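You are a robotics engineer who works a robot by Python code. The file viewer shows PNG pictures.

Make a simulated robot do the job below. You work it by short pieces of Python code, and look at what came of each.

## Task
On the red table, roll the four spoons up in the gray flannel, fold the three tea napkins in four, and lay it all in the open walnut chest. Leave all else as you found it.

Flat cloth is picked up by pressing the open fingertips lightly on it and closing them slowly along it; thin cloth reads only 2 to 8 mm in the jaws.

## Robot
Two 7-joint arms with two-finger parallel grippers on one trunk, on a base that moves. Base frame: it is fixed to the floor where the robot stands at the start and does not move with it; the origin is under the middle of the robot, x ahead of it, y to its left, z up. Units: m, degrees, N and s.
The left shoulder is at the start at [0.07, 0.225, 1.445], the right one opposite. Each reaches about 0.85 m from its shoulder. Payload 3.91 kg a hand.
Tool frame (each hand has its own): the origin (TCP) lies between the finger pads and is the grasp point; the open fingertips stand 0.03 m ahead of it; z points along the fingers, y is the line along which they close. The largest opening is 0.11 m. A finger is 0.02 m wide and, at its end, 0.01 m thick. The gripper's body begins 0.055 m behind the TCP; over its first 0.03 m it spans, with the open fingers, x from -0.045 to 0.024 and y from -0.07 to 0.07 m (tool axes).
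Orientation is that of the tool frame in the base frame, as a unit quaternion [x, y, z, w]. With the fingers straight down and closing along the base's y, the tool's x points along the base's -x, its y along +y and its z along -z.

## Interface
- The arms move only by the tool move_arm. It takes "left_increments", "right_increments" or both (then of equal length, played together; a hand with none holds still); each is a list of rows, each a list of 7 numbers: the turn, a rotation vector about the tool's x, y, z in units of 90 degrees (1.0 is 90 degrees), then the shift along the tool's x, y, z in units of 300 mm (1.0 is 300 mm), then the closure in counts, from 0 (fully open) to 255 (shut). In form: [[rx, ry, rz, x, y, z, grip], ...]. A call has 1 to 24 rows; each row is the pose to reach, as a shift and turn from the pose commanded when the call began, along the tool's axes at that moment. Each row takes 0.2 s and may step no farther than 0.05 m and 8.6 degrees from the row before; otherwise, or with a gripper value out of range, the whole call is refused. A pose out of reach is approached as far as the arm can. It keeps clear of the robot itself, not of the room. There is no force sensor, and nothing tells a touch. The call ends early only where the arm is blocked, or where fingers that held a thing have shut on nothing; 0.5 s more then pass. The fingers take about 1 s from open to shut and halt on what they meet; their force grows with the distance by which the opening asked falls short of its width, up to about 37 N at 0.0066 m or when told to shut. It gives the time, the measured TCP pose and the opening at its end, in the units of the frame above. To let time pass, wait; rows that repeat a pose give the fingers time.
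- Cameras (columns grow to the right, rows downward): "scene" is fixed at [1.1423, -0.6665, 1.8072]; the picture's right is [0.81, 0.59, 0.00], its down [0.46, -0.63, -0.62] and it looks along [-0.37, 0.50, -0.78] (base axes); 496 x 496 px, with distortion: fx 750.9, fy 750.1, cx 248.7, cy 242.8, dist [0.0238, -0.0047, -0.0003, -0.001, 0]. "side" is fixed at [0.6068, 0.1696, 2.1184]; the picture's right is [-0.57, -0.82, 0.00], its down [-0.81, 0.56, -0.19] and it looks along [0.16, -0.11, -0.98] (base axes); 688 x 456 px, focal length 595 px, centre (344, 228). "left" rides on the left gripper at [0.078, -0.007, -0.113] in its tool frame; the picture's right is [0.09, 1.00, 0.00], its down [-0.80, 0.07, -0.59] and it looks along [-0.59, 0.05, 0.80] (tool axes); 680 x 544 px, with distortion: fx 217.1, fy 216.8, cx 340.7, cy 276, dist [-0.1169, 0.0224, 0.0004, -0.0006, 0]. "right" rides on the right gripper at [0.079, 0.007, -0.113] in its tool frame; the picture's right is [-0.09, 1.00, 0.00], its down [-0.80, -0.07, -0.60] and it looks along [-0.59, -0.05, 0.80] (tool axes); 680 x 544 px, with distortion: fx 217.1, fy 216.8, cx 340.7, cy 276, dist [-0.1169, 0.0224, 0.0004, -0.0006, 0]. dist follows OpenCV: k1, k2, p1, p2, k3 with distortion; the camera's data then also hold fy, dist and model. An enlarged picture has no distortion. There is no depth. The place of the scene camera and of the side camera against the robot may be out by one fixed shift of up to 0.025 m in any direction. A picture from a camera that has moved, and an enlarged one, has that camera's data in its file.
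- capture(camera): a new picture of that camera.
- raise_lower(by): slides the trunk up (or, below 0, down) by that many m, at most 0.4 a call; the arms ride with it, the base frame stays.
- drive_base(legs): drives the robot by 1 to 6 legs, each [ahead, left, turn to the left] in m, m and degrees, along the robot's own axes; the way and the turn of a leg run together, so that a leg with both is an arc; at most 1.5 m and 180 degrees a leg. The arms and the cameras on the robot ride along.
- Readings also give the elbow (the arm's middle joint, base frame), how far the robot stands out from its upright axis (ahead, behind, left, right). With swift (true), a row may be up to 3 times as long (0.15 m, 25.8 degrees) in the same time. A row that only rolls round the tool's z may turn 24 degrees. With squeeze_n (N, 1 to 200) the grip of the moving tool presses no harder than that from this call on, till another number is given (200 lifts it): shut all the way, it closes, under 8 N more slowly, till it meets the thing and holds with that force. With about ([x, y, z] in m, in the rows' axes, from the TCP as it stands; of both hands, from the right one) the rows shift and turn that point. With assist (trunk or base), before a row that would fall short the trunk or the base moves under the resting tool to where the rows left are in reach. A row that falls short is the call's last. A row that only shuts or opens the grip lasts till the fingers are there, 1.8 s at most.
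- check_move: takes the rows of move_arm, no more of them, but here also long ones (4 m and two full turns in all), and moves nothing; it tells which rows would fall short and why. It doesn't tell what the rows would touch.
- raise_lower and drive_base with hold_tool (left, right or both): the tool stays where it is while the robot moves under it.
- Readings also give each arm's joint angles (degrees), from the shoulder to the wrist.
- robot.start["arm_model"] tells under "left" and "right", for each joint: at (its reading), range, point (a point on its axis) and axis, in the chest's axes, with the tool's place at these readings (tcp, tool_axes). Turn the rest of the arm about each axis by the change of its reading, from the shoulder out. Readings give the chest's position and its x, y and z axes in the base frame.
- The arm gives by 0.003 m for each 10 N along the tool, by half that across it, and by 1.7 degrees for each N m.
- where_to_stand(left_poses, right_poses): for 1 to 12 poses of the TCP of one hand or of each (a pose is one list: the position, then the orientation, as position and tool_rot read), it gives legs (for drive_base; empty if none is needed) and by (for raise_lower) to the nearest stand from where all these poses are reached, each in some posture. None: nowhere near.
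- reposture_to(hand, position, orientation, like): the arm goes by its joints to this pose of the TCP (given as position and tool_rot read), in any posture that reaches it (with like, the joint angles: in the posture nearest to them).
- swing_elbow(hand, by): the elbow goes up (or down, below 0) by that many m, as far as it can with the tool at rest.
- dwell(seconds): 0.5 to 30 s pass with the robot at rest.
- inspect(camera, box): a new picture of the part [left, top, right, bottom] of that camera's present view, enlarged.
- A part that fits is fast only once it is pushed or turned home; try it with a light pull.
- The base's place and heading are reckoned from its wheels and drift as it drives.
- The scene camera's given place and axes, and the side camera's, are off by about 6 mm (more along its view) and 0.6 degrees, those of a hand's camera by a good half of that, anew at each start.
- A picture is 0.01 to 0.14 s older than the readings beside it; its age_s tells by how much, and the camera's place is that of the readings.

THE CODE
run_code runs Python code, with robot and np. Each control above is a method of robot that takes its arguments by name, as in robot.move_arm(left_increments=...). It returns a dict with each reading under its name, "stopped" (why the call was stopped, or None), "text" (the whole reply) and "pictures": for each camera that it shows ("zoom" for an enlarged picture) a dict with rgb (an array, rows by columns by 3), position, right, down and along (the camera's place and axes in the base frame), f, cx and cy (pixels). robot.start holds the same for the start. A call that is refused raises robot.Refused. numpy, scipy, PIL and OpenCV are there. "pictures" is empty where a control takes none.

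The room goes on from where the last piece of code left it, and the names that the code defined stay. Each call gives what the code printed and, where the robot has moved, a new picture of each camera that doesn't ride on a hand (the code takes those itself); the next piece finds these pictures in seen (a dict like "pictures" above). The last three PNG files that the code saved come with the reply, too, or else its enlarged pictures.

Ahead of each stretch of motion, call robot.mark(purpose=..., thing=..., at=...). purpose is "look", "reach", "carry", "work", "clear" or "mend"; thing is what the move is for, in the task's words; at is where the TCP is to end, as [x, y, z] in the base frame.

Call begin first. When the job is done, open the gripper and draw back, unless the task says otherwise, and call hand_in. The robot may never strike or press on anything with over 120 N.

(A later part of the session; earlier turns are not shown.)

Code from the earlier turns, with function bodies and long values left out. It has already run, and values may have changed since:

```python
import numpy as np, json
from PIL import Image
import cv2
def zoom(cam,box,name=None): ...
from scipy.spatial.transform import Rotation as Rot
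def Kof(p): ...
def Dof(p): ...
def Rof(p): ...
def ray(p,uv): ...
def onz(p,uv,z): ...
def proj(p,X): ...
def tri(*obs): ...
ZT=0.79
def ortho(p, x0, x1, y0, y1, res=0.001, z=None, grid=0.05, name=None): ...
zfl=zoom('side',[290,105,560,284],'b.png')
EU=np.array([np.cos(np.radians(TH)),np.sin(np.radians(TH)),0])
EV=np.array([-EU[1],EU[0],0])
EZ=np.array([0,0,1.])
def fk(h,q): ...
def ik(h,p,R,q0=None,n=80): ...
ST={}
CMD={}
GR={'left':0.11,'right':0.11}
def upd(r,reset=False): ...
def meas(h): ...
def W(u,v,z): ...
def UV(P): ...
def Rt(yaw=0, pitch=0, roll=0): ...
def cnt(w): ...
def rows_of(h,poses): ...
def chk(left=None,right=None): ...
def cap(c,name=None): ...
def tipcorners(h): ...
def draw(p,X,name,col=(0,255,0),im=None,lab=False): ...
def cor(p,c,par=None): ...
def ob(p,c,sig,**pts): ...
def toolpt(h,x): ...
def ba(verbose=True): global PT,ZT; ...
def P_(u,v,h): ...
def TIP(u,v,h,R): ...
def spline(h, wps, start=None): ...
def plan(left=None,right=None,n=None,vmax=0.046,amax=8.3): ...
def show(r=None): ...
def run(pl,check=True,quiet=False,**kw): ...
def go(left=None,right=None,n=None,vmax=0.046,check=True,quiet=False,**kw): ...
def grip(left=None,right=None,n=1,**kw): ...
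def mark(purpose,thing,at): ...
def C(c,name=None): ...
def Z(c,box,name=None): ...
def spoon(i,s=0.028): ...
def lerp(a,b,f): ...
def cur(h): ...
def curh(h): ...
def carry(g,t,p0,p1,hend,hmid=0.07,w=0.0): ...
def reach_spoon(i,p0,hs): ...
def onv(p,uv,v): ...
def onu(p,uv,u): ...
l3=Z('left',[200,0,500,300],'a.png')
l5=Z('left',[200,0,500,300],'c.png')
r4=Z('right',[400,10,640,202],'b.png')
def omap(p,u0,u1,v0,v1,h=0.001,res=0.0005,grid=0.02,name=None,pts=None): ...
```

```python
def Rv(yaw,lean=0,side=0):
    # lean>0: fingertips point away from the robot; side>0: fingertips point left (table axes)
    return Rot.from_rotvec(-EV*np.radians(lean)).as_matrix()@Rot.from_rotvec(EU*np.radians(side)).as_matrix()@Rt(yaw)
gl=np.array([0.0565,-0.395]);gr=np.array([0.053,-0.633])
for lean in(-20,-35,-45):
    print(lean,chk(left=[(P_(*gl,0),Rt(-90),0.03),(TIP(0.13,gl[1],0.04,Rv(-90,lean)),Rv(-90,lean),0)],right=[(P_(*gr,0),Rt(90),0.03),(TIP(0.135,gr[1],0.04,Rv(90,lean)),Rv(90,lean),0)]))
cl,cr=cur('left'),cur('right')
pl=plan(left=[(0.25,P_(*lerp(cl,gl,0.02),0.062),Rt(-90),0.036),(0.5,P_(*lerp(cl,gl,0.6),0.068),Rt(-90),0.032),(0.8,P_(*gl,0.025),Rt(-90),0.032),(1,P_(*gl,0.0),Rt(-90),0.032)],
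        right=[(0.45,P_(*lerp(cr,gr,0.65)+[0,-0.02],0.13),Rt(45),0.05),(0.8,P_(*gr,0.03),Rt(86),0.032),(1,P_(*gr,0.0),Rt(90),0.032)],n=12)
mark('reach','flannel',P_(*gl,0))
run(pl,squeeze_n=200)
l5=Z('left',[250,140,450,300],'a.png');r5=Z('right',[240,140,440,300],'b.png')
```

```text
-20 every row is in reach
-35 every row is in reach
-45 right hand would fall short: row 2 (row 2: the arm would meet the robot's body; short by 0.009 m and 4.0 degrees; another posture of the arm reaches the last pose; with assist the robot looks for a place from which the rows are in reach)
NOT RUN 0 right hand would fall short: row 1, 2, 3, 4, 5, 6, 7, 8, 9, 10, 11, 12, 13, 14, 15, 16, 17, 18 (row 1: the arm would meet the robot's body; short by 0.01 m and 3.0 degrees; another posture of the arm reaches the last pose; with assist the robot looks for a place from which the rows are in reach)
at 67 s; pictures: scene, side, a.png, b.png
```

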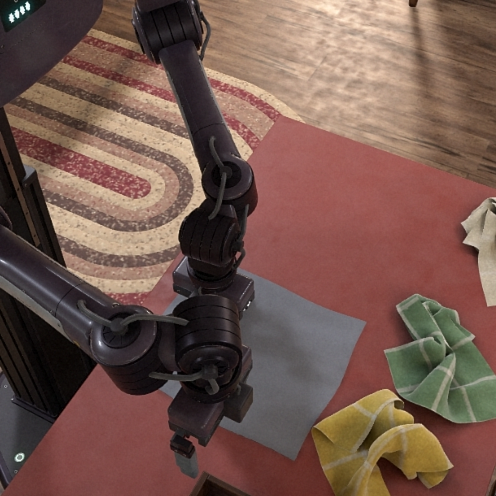

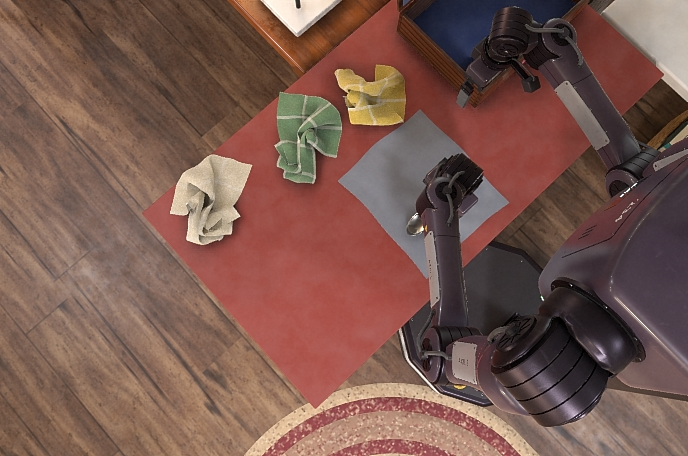

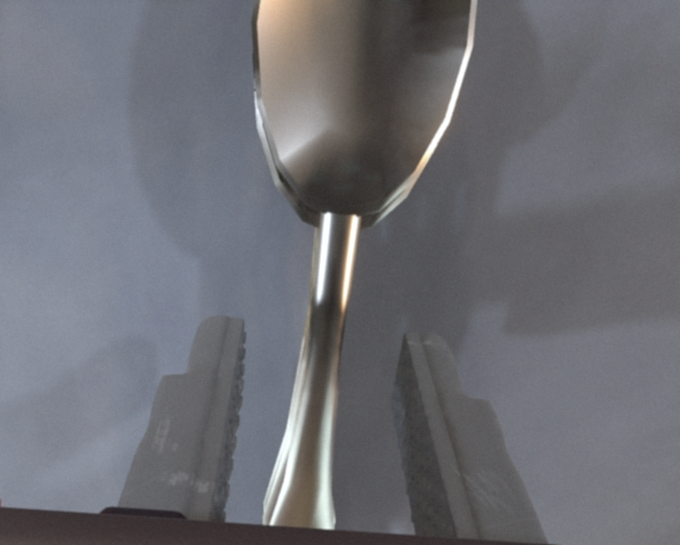

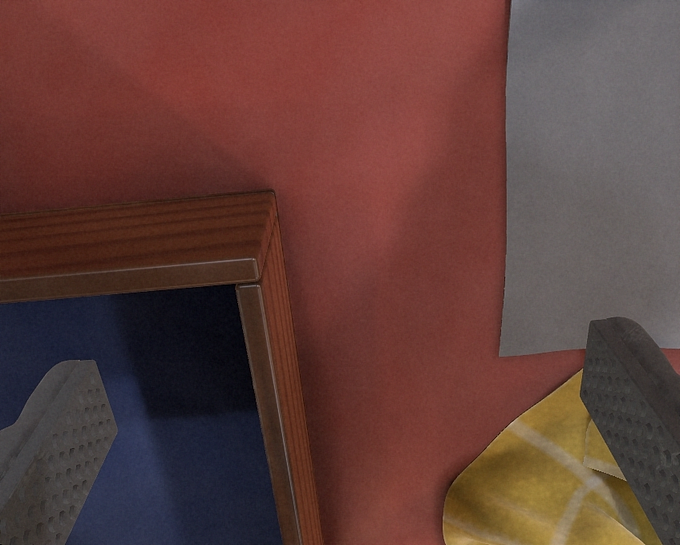

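```python
Lw=[(0.25,P_(*lerp(cl,gl,0.02),0.062),Rt(-90),0.036),(0.5,P_(*lerp(cl,gl,0.6),0.068),Rt(-90),0.032),(0.8,P_(*gl,0.025),Rt(-90),0.032),(1,P_(*gl,0.0),Rt(-90),0.032)]
for dv,f,hh,ps in[(-0.05,0.3,0.14,30),(-0.02,0.2,0.145,35),(0.0,0.4,0.13,35),(-0.08,0.4,0.14,30),(0.03,0.3,0.12,30)]:
    pl=plan(left=Lw,right=[(0.35,P_(*lerp(cr,gr,f)+[0,dv],hh),Rt(ps),0.07),(0.8,P_(*gr,0.03),Rt(84),0.032),(1,P_(*gr,0.0),Rt(90),0.032)],n=12)
    print(dv,f,len(pl['left']),chk(**{h:o[:24] for h,o in pl.items()})[:260])
```

```text
-0.05 0.3 18 right hand would fall short: row 1, 2, 3, 4, 5, 6, 7, 8, 9, 10, 11, 12, 13, 14, 15, 16, 17, 18 (row 1: the arm would meet the robot's body; short by 0.007 m and 2.0 degrees; another posture of the arm reaches the last pose; with assist the robot looks for a pl
-0.02 0.2 16 right hand would fall short: row 1, 2, 3, 4, 5, 6, 7, 8, 9, 10, 11, 12, 13, 14, 15, 16 (row 1: the arm would meet the robot's body; short by 0.002 m and 4.0 degrees; another posture of the arm reaches the last pose; with assist the robot looks for a place from
0.0 0.4 16 right hand would fall short: row 1, 2, 3, 4, 5, 6, 7, 8, 9, 10, 11, 12, 13, 14, 15, 16 (row 1: the arm would meet the robot's body; short by 0.008 m and 3.0 degrees; another posture of the arm reaches the last pose; with assist the robot looks for a place from
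-0.08 0.4 18 right hand would fall short: row 1, 2, 3, 4, 5, 6, 7, 8, 9, 10, 11, 12, 13, 14, 15, 16, 17, 18 (row 1: the arm would meet the robot's body; short by 0.011 m and 2.0 degrees; another posture of the arm reaches the last pose; with assist the robot looks for a pl
0.03 0.3 18 every row is in reach
at 67 s; pictures: scene, side
```

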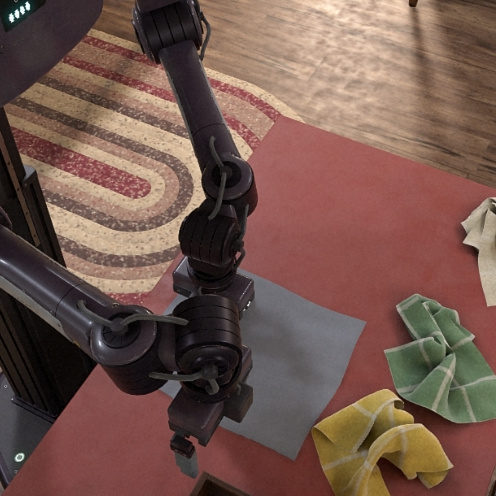

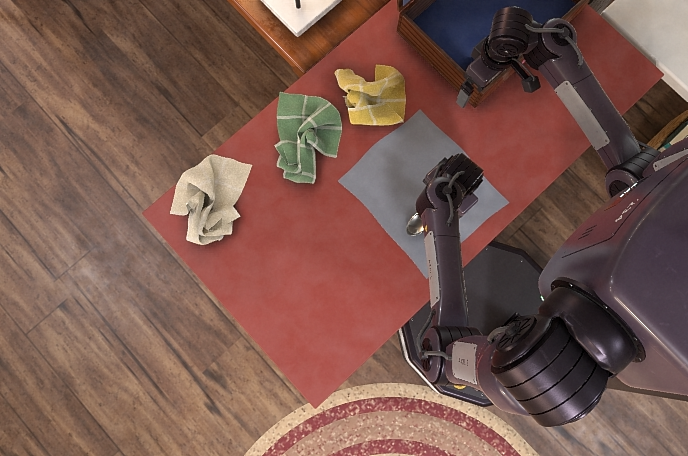

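```python
mark('reach','flannel',P_(*gl,0))
run(pl,squeeze_n=200)
l5=Z('left',[250,140,450,300],'a.png');r5=Z('right',[240,140,440,300],'b.png')
```

```text
rows 18 t 70.8
  left uv [ 0.0563 -0.3952] tip h 0.0017 err [-0.2 -0.2  1.7] w 0.0302 q [-9.3, 30.0, -42.0, 95.7, -35.1, -63.5, -9.5]
  right uv [ 0.0534 -0.6335] tip h 0.0014 err [ 0.5 -0.4  1.4] w 0.031 q [-0.5, 32.1, -53.1, 94.3, -40.2, -61.5, 4.1]
at 71 s; pictures: scene, side, a.png, b.png
```

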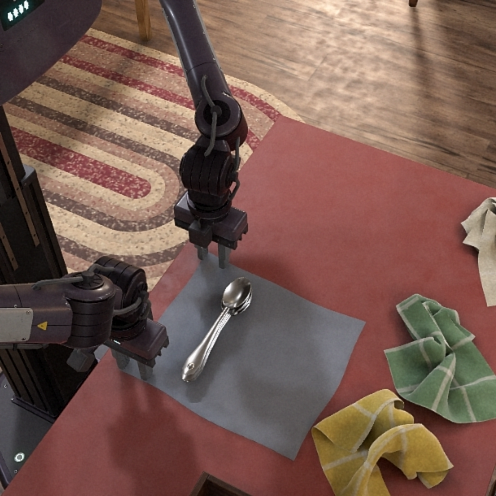

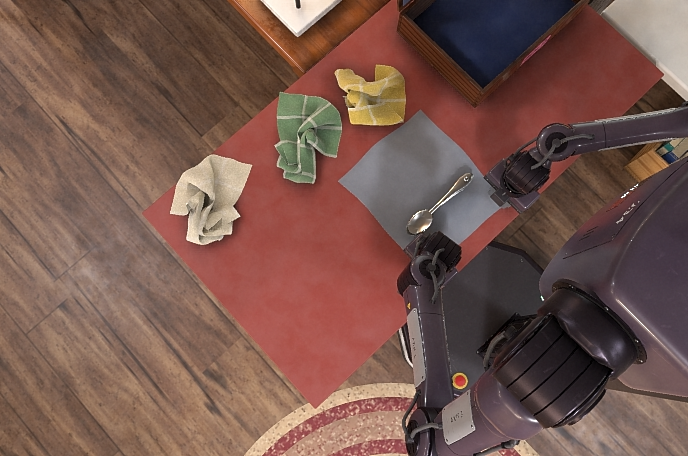

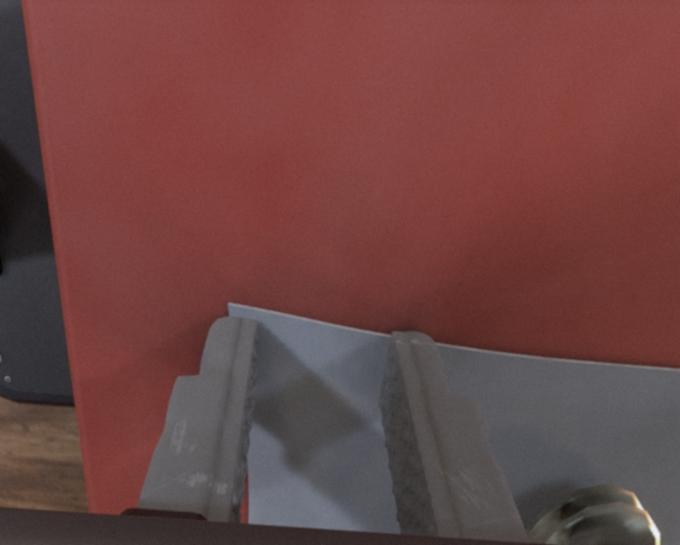

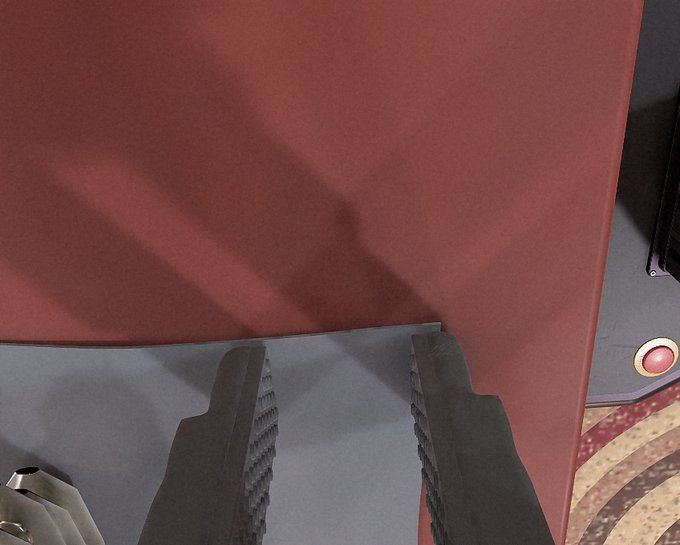

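```python
def pinch(dirs,keep=1.0,step=0.004,**kw):
    # dirs: hand -> world unit vector toward the finger that stays still
    n=max(int(np.ceil((GR[h]-0.013)/step)) for h in dirs);pl={}
    for h,d in dirs.items():
        p,R=CMD[h];w0=GR[h];ws=list(np.linspace(w0,0.013,n+1)[1:])+[0.0,0.0,0.0]
        lag=[w0]+ws[:-1]
        pl[h]=[(p+np.array(d)*keep*(w0-max(0.5*(a+b),0.004))/2,R,w) for w,a,b in zip(ws,ws,lag)]
    return run(pl,**kw)
mark('work','flannel',P_(gl[0]+0.014,gl[1],0))
pinch({'left':EU,'right':EU})
l5=Z('left',[250,140,450,300],'a.png');r5=Z('right',[240,140,440,300],'b.png');z5=Z('scene',[100,230,280,410],'c.png')
```

```text
rows 8 t 72.8
  left uv [ 0.0691 -0.3956] tip h 0.0017 err [-1.2 -0.8  1.7] w 0.0 q [-8.2, 28.4, -40.2, 94.1, -37.6, -63.5, -9.7]
  right uv [ 0.0657 -0.6327] tip h 0.0015 err [-1.4  0.1  1.5] w 0.0018 q [0.5, 30.9, -51.7, 92.8, -42.0, -61.3, 3.9]
at 73 s; pictures: scene, side, a.png, b.png, c.png
```

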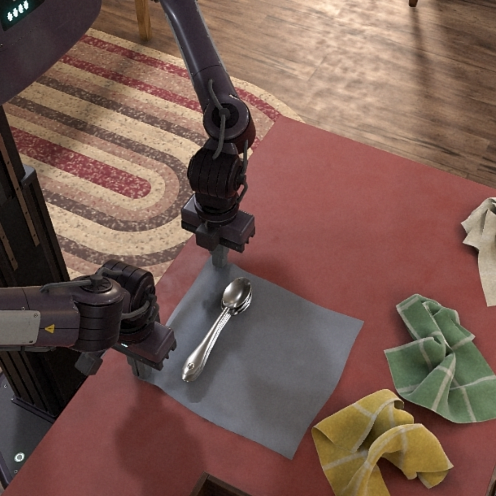

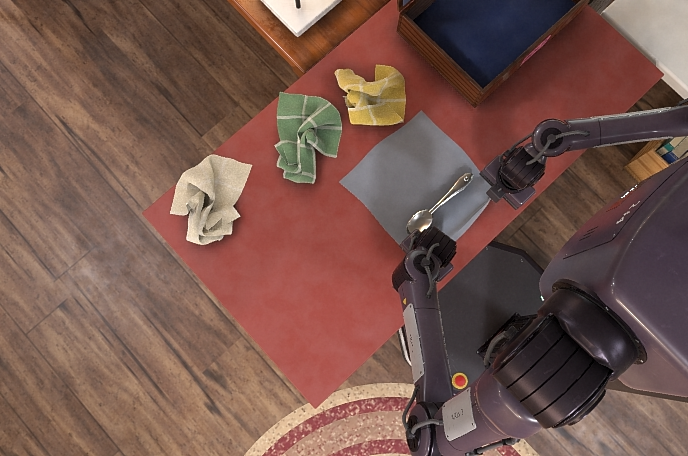

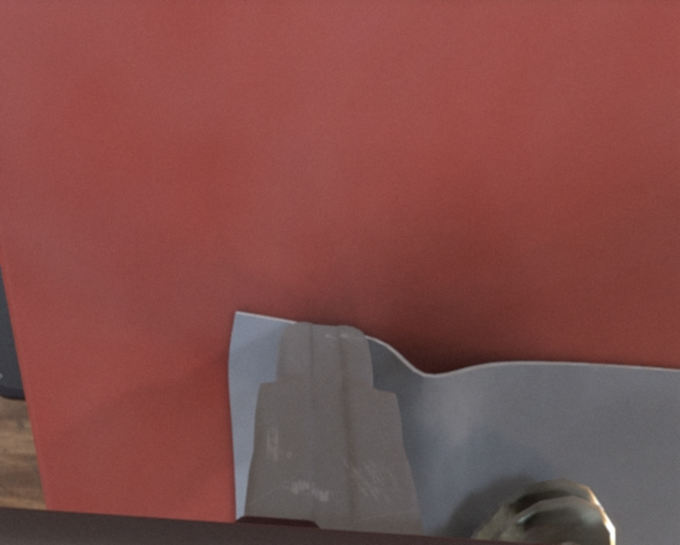

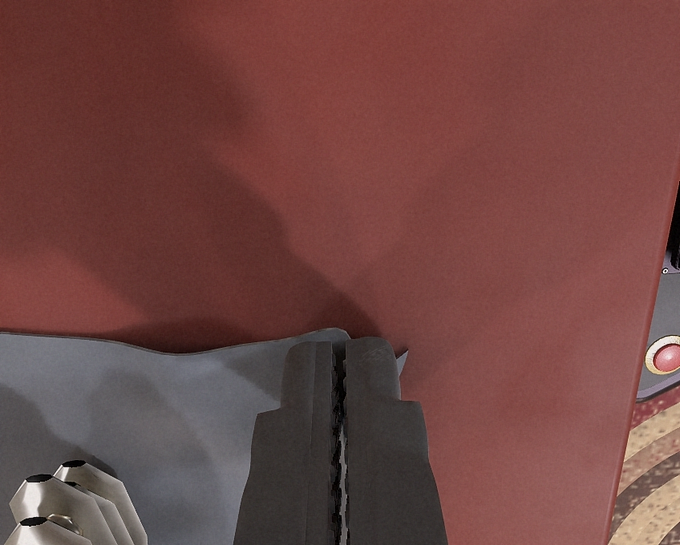

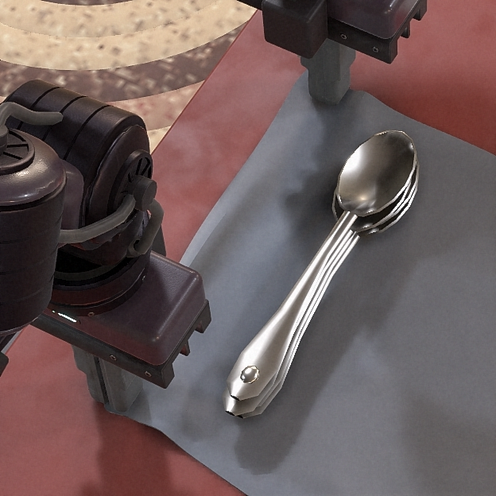

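```python
z5=Z('scene',[105,320,188,403],'a.png');zz=Z('side',[385,150,520,262],'b.png');r5=Z('right',[280,190,380,270],'c.png')
```

```text
at 73 s; pictures: a.png, b.png, c.png
```

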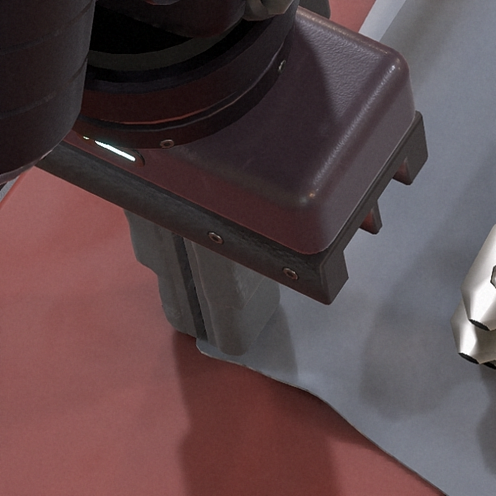

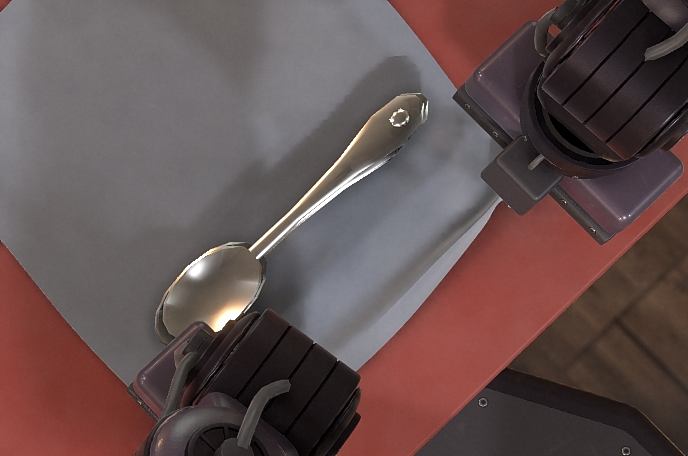

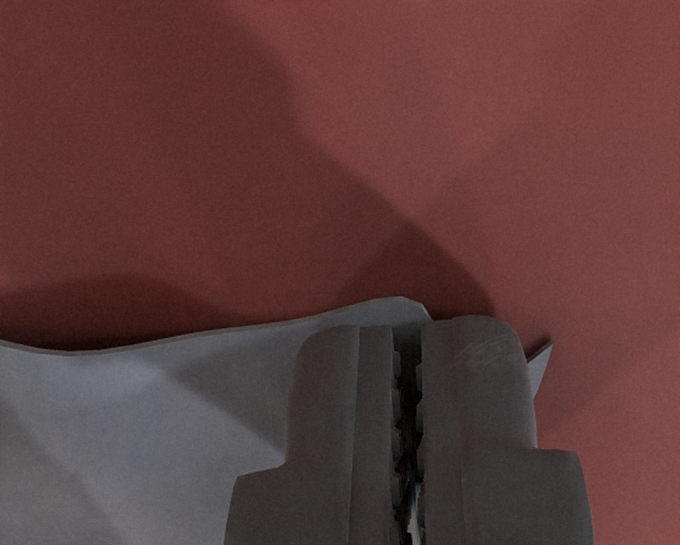

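```python
c=UV(onz(l5,(236,312),ZT+0.001));print(c,UV(onz(l5,(232,480),ZT+0.001)),UV(onz(l5,(428,375),ZT+0.006)))
g2=np.array([c[0]+0.004+0.024,-0.396])
mark('mend','flannel',P_(*g2,0))
go(left=[(0.3,P_(cur('left')[0],-0.3955,0.012),Rt(-90),0.02),(0.65,P_(*g2,0.014),Rt(-90),0.048),(1,P_(*g2,0.012),Rt(-90),0.048)],n=5)
l5=Z('left',[250,140,450,300],'a.png')
```

```text
[ 0.0497 -0.3843  0.8009] [ 0.0498 -0.4338  0.8009] [ 0.0957 -0.394   0.8059]
rows 5 t 74.3
  left uv [ 0.0769 -0.3969] tip h 0.0123 err [-0.6 -1.   0.3] w 0.0478 q [-8.3, 27.2, -38.0, 95.3, -40.4, -66.1, -8.9]
  right uv [ 0.0666 -0.6327] tip h 0.0015 err [-0.5  0.2  1.5] w 0.0018 q [0.5, 30.9, -51.8, 92.9, -41.9, -61.4, 3.9]
at 74 s; pictures: scene, side, a.png
```

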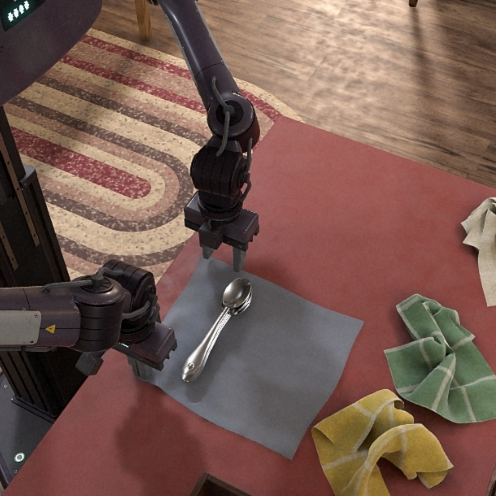

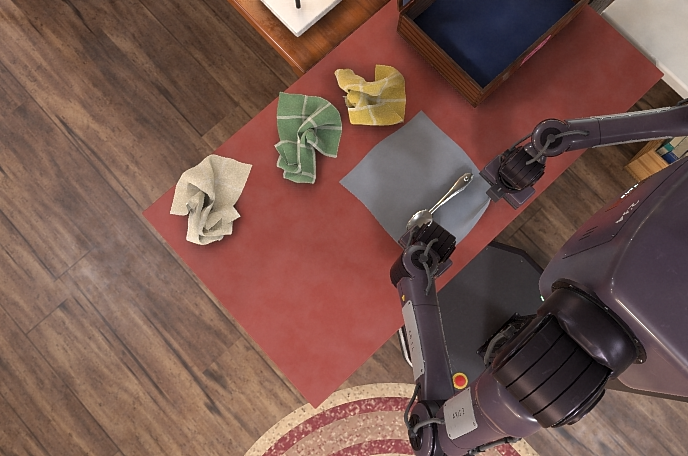

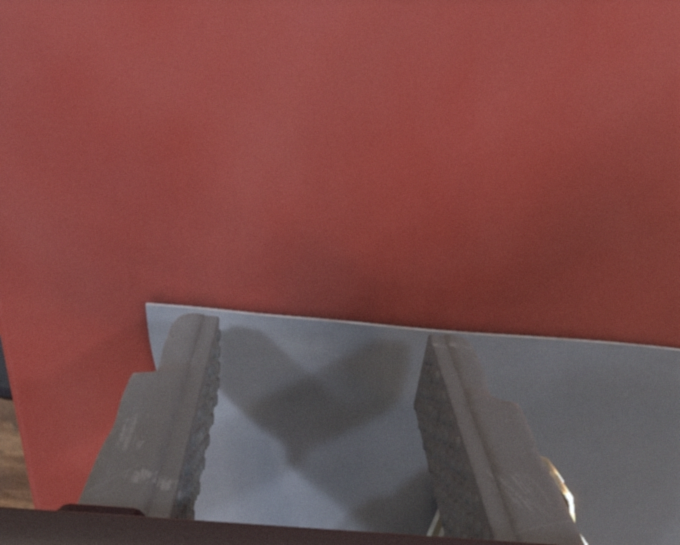

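```python
c=UV(onz(l5,(146,303),ZT+0.001));print(c)
g2=np.array([c[0]+0.005+0.024,-0.396])
go(left=[(0.55,P_(g2[0]+0.001,g2[1],0.008),Rt(-90),0.048),(1,P_(*g2,-0.0003),Rt(-90),0.048)],n=3)
def pinch(dirs,keep=1.0,step=0.004,**kw):
    n=max(int(np.ceil((GR[h]-0.013)/step)) for h in dirs);pl={}
    for h,d in dirs.items():
        p,R=CMD[h];w0=GR[h];ws=list(np.linspace(w0,0.013,n+1)[1:])+[0.0,0.0,0.0]
        lag=([w0]+ws[:-3]+[0.008,0.004])
        pl[h]=[(p+np.array(d)*keep*(w0-b)/2,R,w) for w,b in zip(ws,lag)]
    return run(pl,**kw)
pinch({'left':EU},keep=0.9)
l5=Z('left',[250,140,450,300],'a.png');z5=Z('scene',[100,230,280,410],'c.png')
```

```text
[ 0.0347 -0.3894  0.8009]
rows 3 t 75.2
  left uv [ 0.0636 -0.3962] tip h 0.0017 err [-0.1 -0.3  2. ] w 0.0478 q [-8.4, 29.1, -41.6, 94.8, -36.1, -64.1, -9.5]
  right uv [ 0.0665 -0.6327] tip h 0.0015 err [-0.6  0.2  1.5] w 0.0018 q [0.5, 30.9, -51.8, 92.8, -41.9, -61.3, 3.9]
rows 12 t 78.6
  left uv [ 0.0823 -0.3966] tip h 0.0017 err [-1.1 -0.7  2. ] w 0.003 q [-6.8, 27.1, -39.4, 92.5, -38.6, -64.0, -9.7]
  right uv [ 0.0665 -0.6327] tip h 0.0015 err [-0.6  0.2  1.5] w 0.0018 q [0.5, 30.9, -51.8, 92.8, -41.9, -61.4, 3.9]
at 79 s; pictures: scene, side, a.png, c.png
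```

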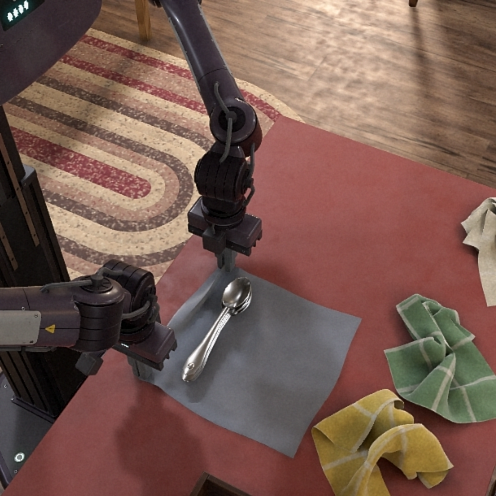

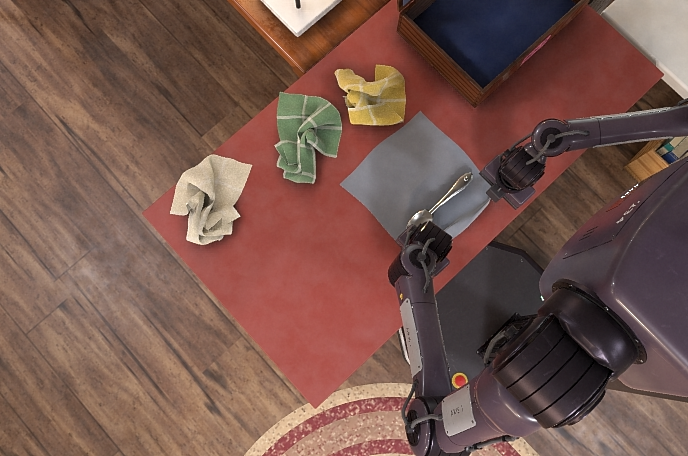

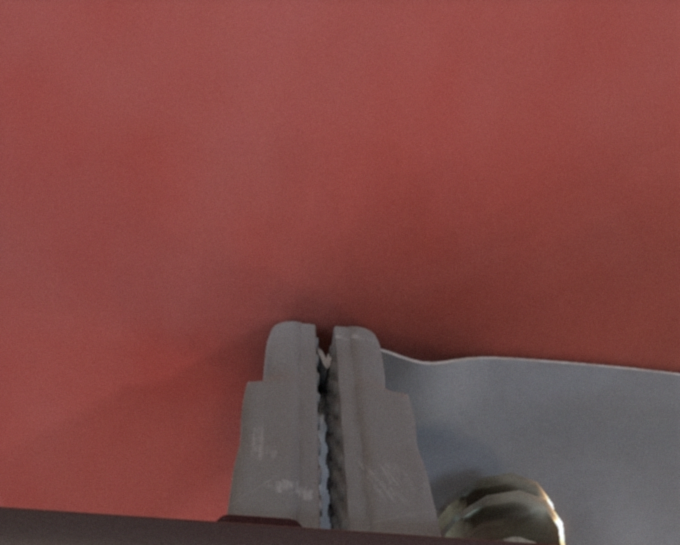

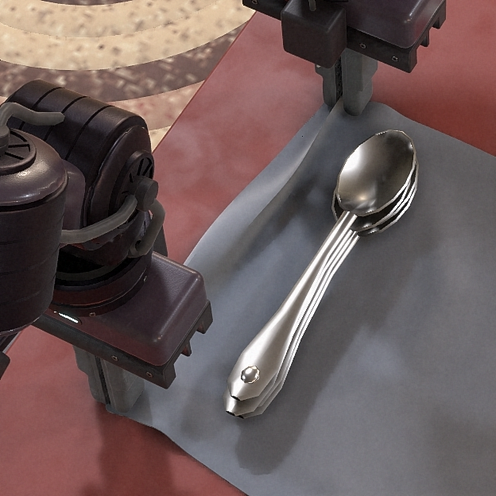

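```python
zz=Z('side',[385,150,520,262])
for nm,a,b in[('med',(249,374),(399,118)),('neck',(350,213),(257,253))]:
    X,e=tri((z5,a),(zz,b));print(nm,UV(X),X[2]-ZT,e)
def T_(u,v,h,yaw,lean=0,side=0): R=Rv(yaw,lean,side);return TIP(u,v,h,R),R
mark('work','flannel',T_(0.112,-0.398,0.038,-90,-20)[0])
go(left=[(0.5,*T_(0.090,-0.397,0.022,-90,-8),0),(1,*T_(0.112,-0.398,0.038,-90,-20),0)],
   right=[(0.5,*T_(0.080,-0.632,0.031,90,-8),0),(1,*T_(0.116,-0.632,0.052,90,-20),0)],n=7)
l5=Z('left',[230,120,490,328],'a.png');r5=Z('right',[190,120,450,328],'b.png');z5=Z('scene',[100,230,280,410],'c.png')
```

```text
med [ 0.1358 -0.6005  0.8292] 0.029256346843586356 [0.0005, 0.0005]
neck [ 0.1351 -0.4868  0.8343] 0.03435634684358635 [0.0005, 0.0005]
rows 7 t 81.5
  left uv [ 0.1215 -0.3987] tip h 0.0383 err [-0.7 -0.8  0.4] w 0.003 q [-1.1, -8.3, 5.1, 74.5, -74.1, -99.9, -18.0]
  right uv [ 0.1261 -0.6327] tip h 0.0524 err [-0.  -0.7  0.4] w 0.0018 q [-7.8, -6.2, -6.5, 85.7, -29.1, -99.6, -53.9]
at 81 s; pictures: scene, side, a.png, b.png, c.png
```

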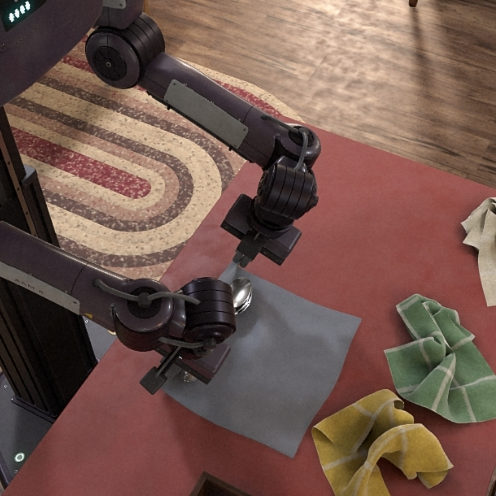

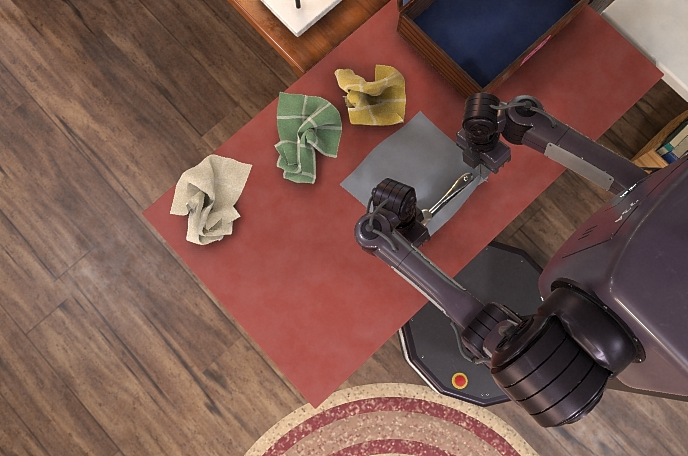

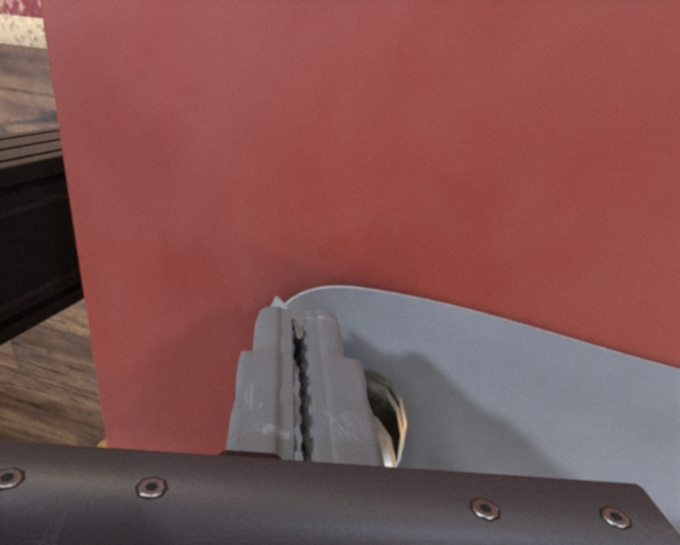

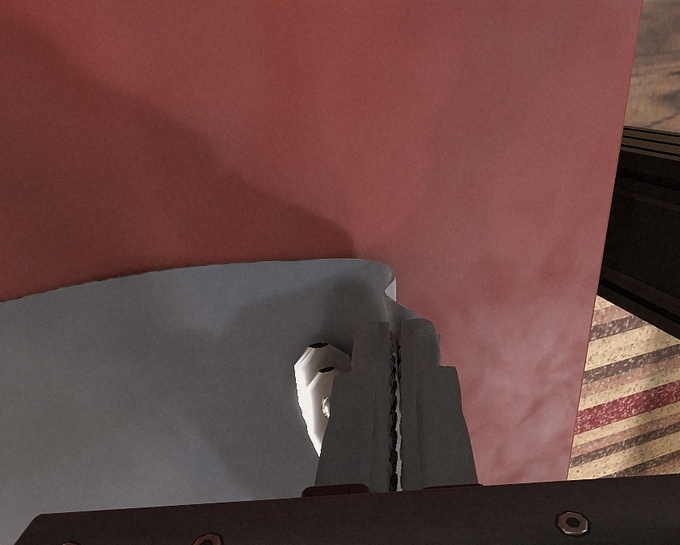

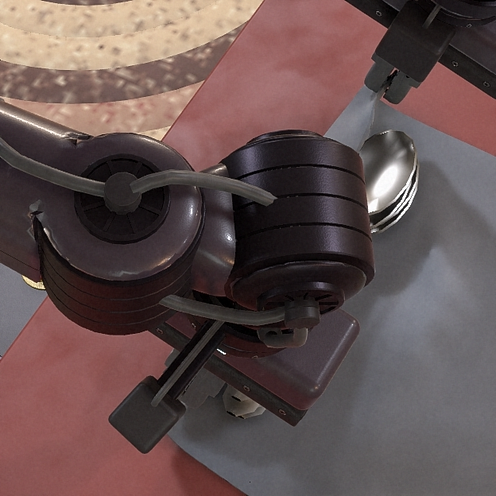

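```python
mark('work','flannel',T_(0.138,-0.399,0.041,-90,-20)[0])
go(left=[(1,*T_(0.138,-0.399,0.041,-90,-20),0)],right=[(1,*T_(0.148,-0.632,0.047,90,-20),0)],n=4)
l5=Z('left',[230,120,490,328],'a.png');zz=Z('side',[385,140,520,252],'b.png');z5=Z('scene',[130,230,310,410],'c.png')
```

```text
rows 4 t 83.3
  left uv [ 0.1478 -0.3995] tip h 0.0414 err [-0.4 -0.5  0.4] w 0.003 q [2.1, -7.9, 4.2, 72.4, -66.6, -99.7, -24.2]
  right uv [ 0.157  -0.6325] tip h 0.0471 err [-1.2 -0.7  0.1] w 0.0018 q [-2.0, -6.3, -6.0, 79.3, -28.3, -98.8, -54.6]
at 83 s; pictures: scene, side, a.png, b.png, c.png
```

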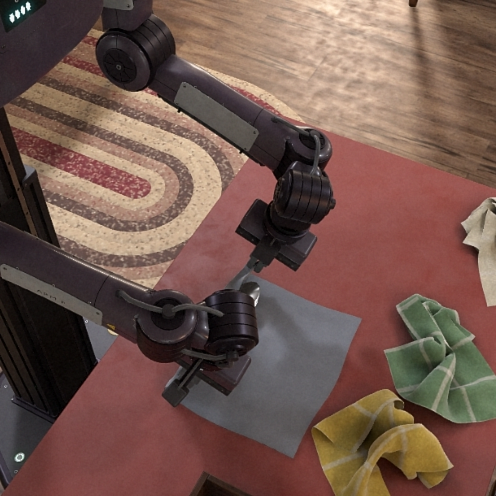

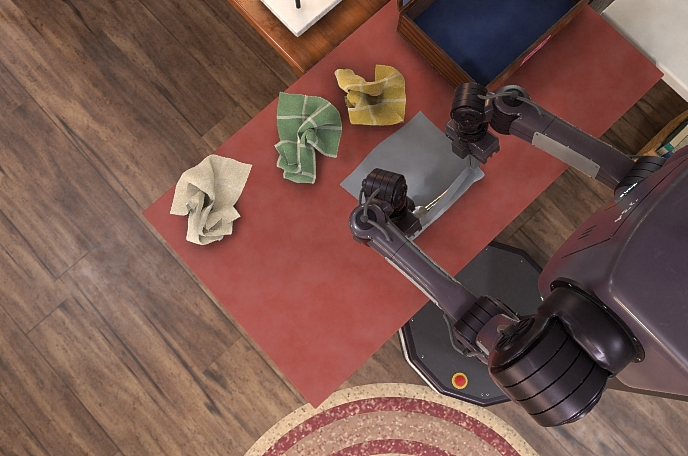

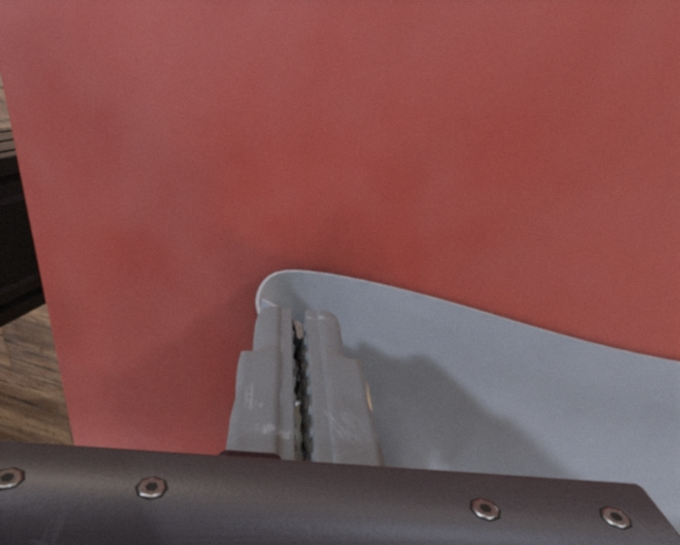

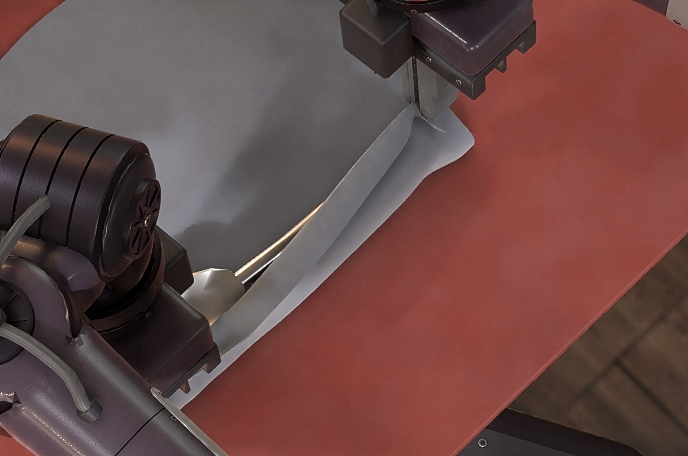

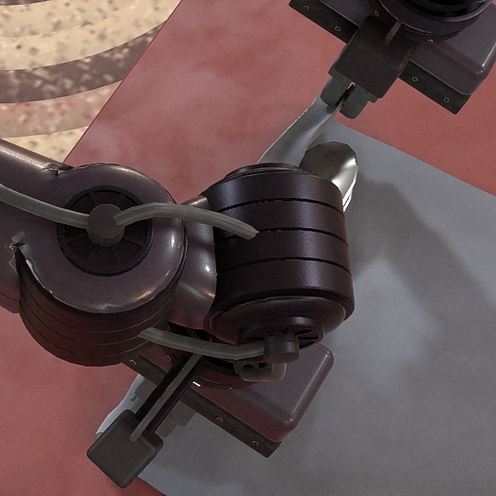

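```python
r5=Z('right',[190,120,450,328],'a.png');z5=Z('scene',[205,250,288,333],'b.png');omap(Z('side',[385,140,520,252]),0.06,0.24,-0.68,-0.36,h=0.034,res=0.0004,name='c.png');
```

```text
at 83 s; pictures: a.png, b.png, c.png
```

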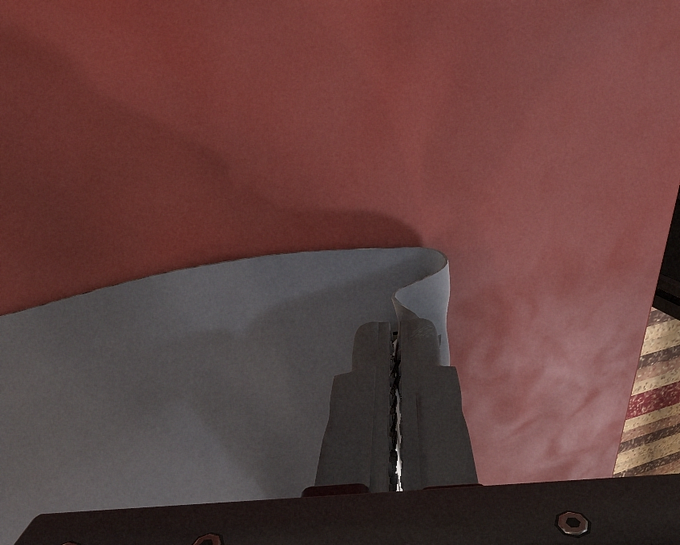

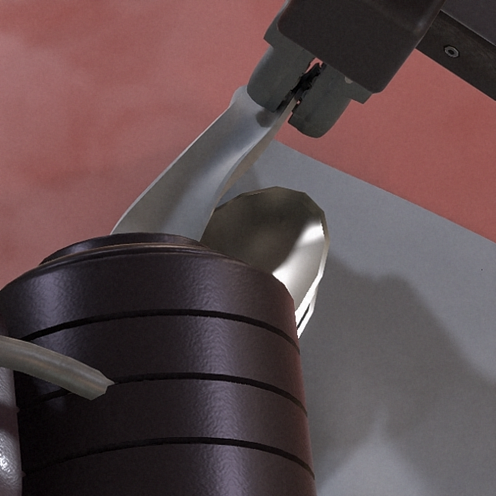

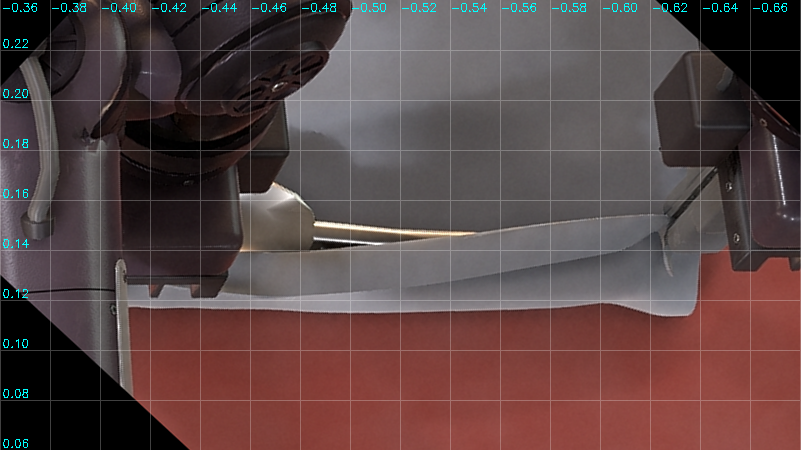

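```python
mark('clear','flannel',P_(0.20,-0.385,0.08))
go(left=[(0.35,*T_(0.137,-0.399,0.043,-90,-20),0.04),(0.7,*T_(0.142,-0.385,0.072,-90,-14),0.05),(1,*T_(0.20,-0.385,0.08,-90,0),0.055)],
   right=[(1,*T_(0.156,-0.632,0.043,90,-20),0)],n=8)
l5=Z('left',[130,60,470,332],'a.png');zz=Z('side',[385,140,520,252],'b.png');z5=Z('scene',[130,230,310,410],'c.png')
```

```text
rows 8 t 86.7
  left uv [ 0.199  -0.3852] tip h 0.0810 err [-1.  -0.3  1. ] w 0.0532 q [-7.0, 3.2, -10.5, 94.3, -29.3, -86.2, -49.9]
  right uv [ 0.1649 -0.6325] tip h 0.0432 err [-1.3 -0.7  0.2] w 0.0018 q [-0.1, -6.1, -6.0, 76.7, -28.0, -97.9, -54.7]
at 87 s; pictures: scene, side, a.png, b.png, c.png
```

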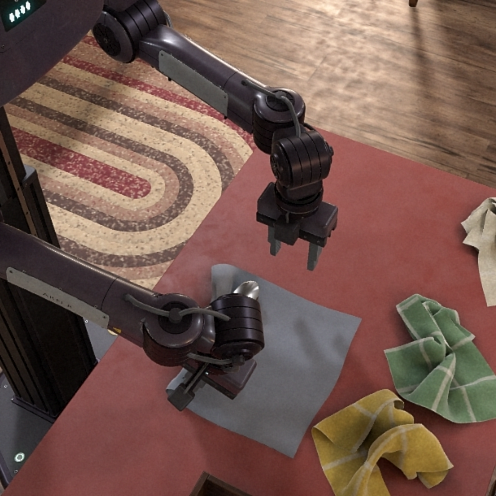

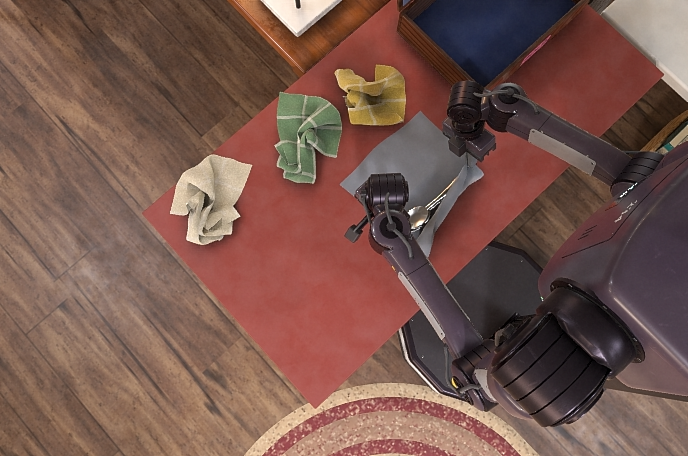

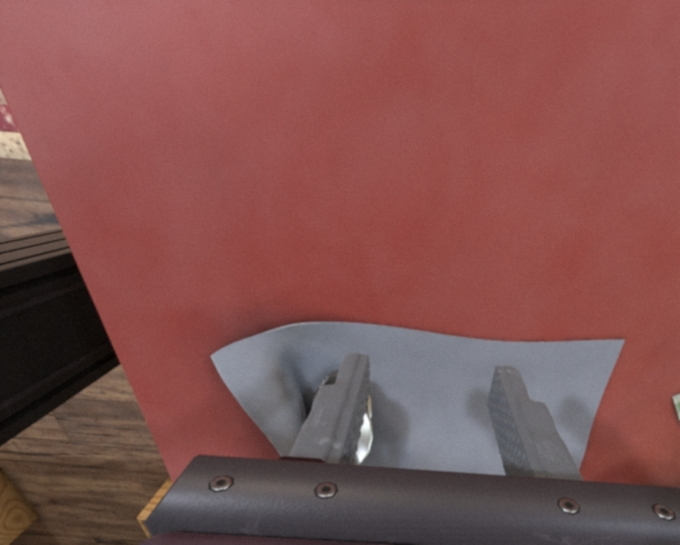

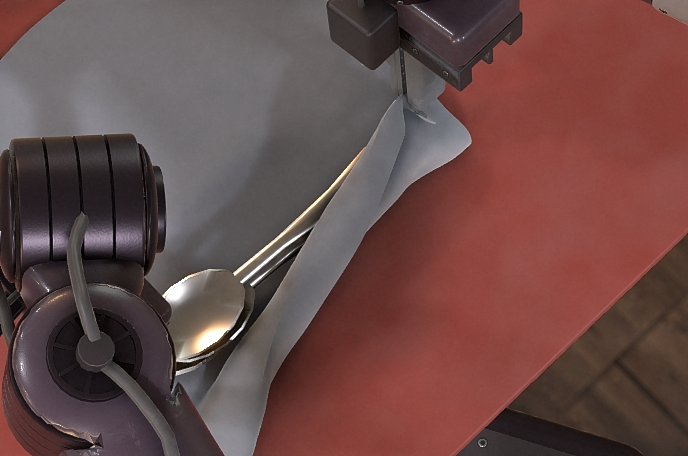

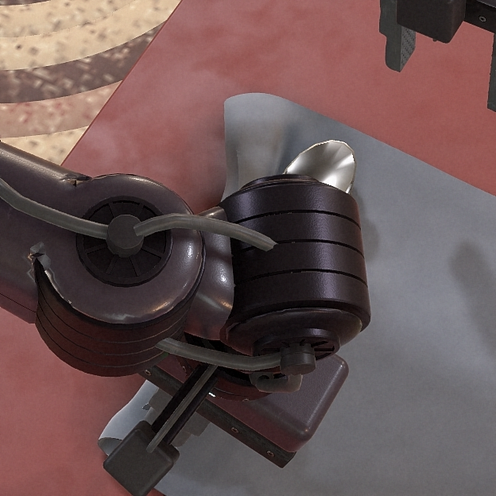

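```python
mark('mend','spoons',P_(0.145,-0.515,0.05))
go(left=[(0.35,*T_(0.19,-0.40,0.08,-90,0),0.058),(1,*T_(0.145,-0.505,0.052,-90,0),0.06)],
   right=[(0.3,*T_(0.12,-0.632,0.05,90,-12),0),(0.65,*T_(0.08,-0.632,0.026,90,-3),0),(1,*T_(0.066,-0.632,0.008,90,0),0)],n=9)
l5=Z('left',[200,40,500,300],'a.png');r5=Z('right',[100,100,460,388],'b.png');z5=Z('scene',[130,230,310,410],'c.png')
```

```text
rows 9 t 89.0
  left uv [ 0.1449 -0.5059] tip h 0.0519 err [-0.  -0.9 -0.1] w 0.0602 q [-3.4, 5.8, -36.5, 88.4, -18.4, -81.7, -34.9]
  right uv [ 0.0655 -0.6336] tip h 0.0079 err [-0.2 -1.6 -0.1] w 0.0018 q [-18.3, 19.4, -32.2, 96.9, -16.7, -70.3, -37.8]
at 89 s; pictures: scene, side, a.png, b.png, c.png
```

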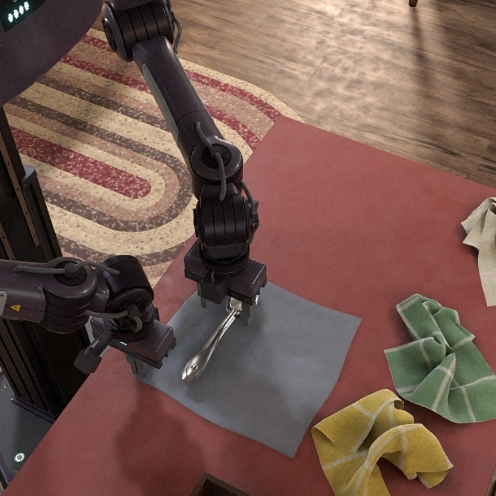

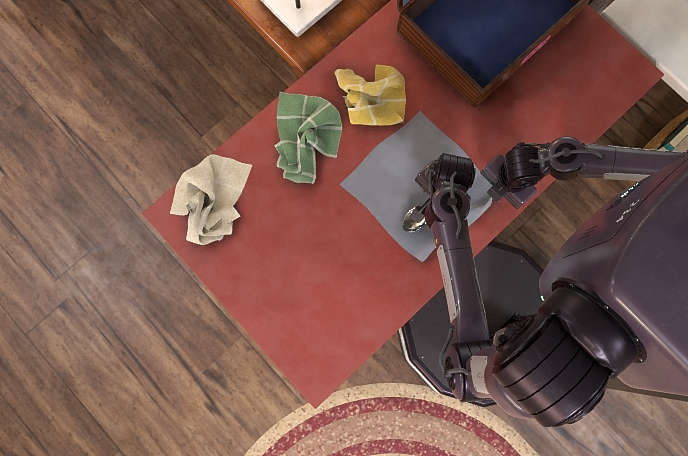

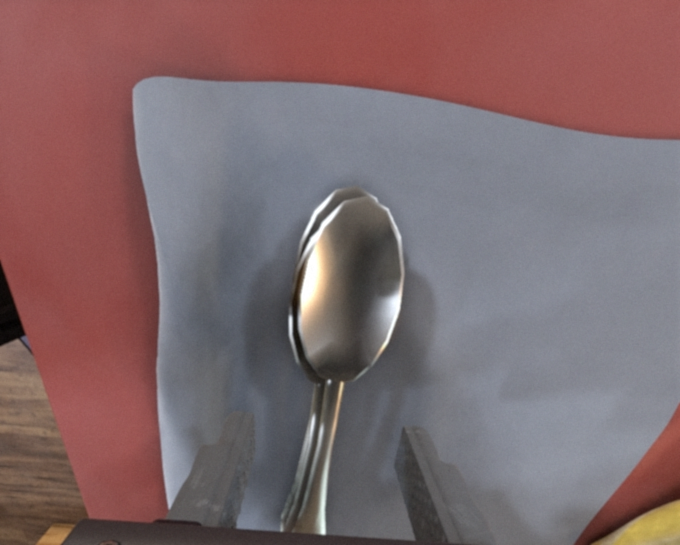

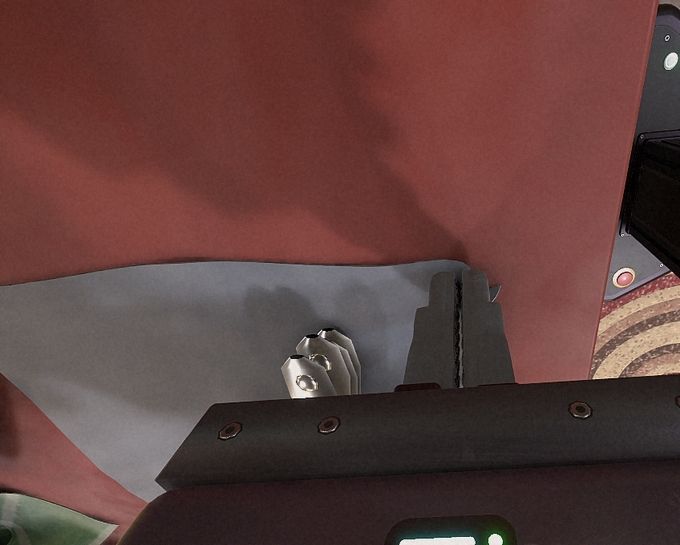

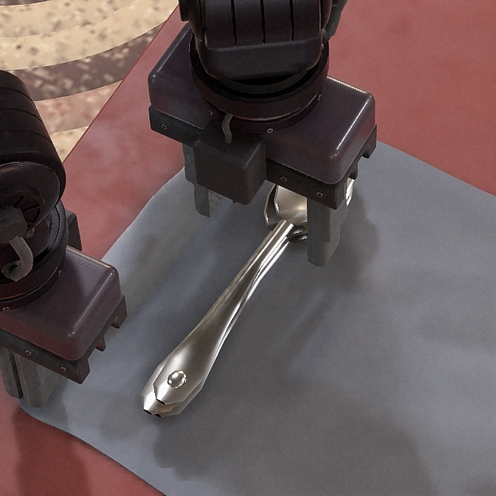

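```python
omap(C('left'),0,0.36,-0.68,-0.34,name='a.png');zz=Z('side',[330,100,530,290]);omap(zz,0,0.36,-0.68,-0.34,name='b.png');Z('left',[230,50,350,200],'c.png')
print('top neck',UV(onz(l5,(336,381),ZT+0.034)),'3rd',UV(onz(l5,(320,382),ZT+0.026)),'top tip',UV(onz(l5,(368,196),ZT+0.033)),'med',UV(onz(r5,(307,383),ZT+0.029)),UV(onz(z5,(177,379),ZT+0.029)))
print('ends',[UV(onz(r5,q,ZT+h)) for q,h in[((296,356),0.027),((310,335),0.019),((328,329),0.011)]])
```

```text
top neck [ 0.1481 -0.4857  0.8339] 3rd [ 0.1415 -0.4897  0.8259] top tip [ 0.1517 -0.422   0.8329] med [ 0.1429 -0.5995  0.8289] [ 0.1419 -0.6005  0.8289]
ends [array([ 0.1435, -0.6149,  0.8269]), array([ 0.1377, -0.6206,  0.8189]), array([ 0.1324, -0.618 ,  0.8109])]
at 89 s; pictures: a.png, b.png, c.png
```

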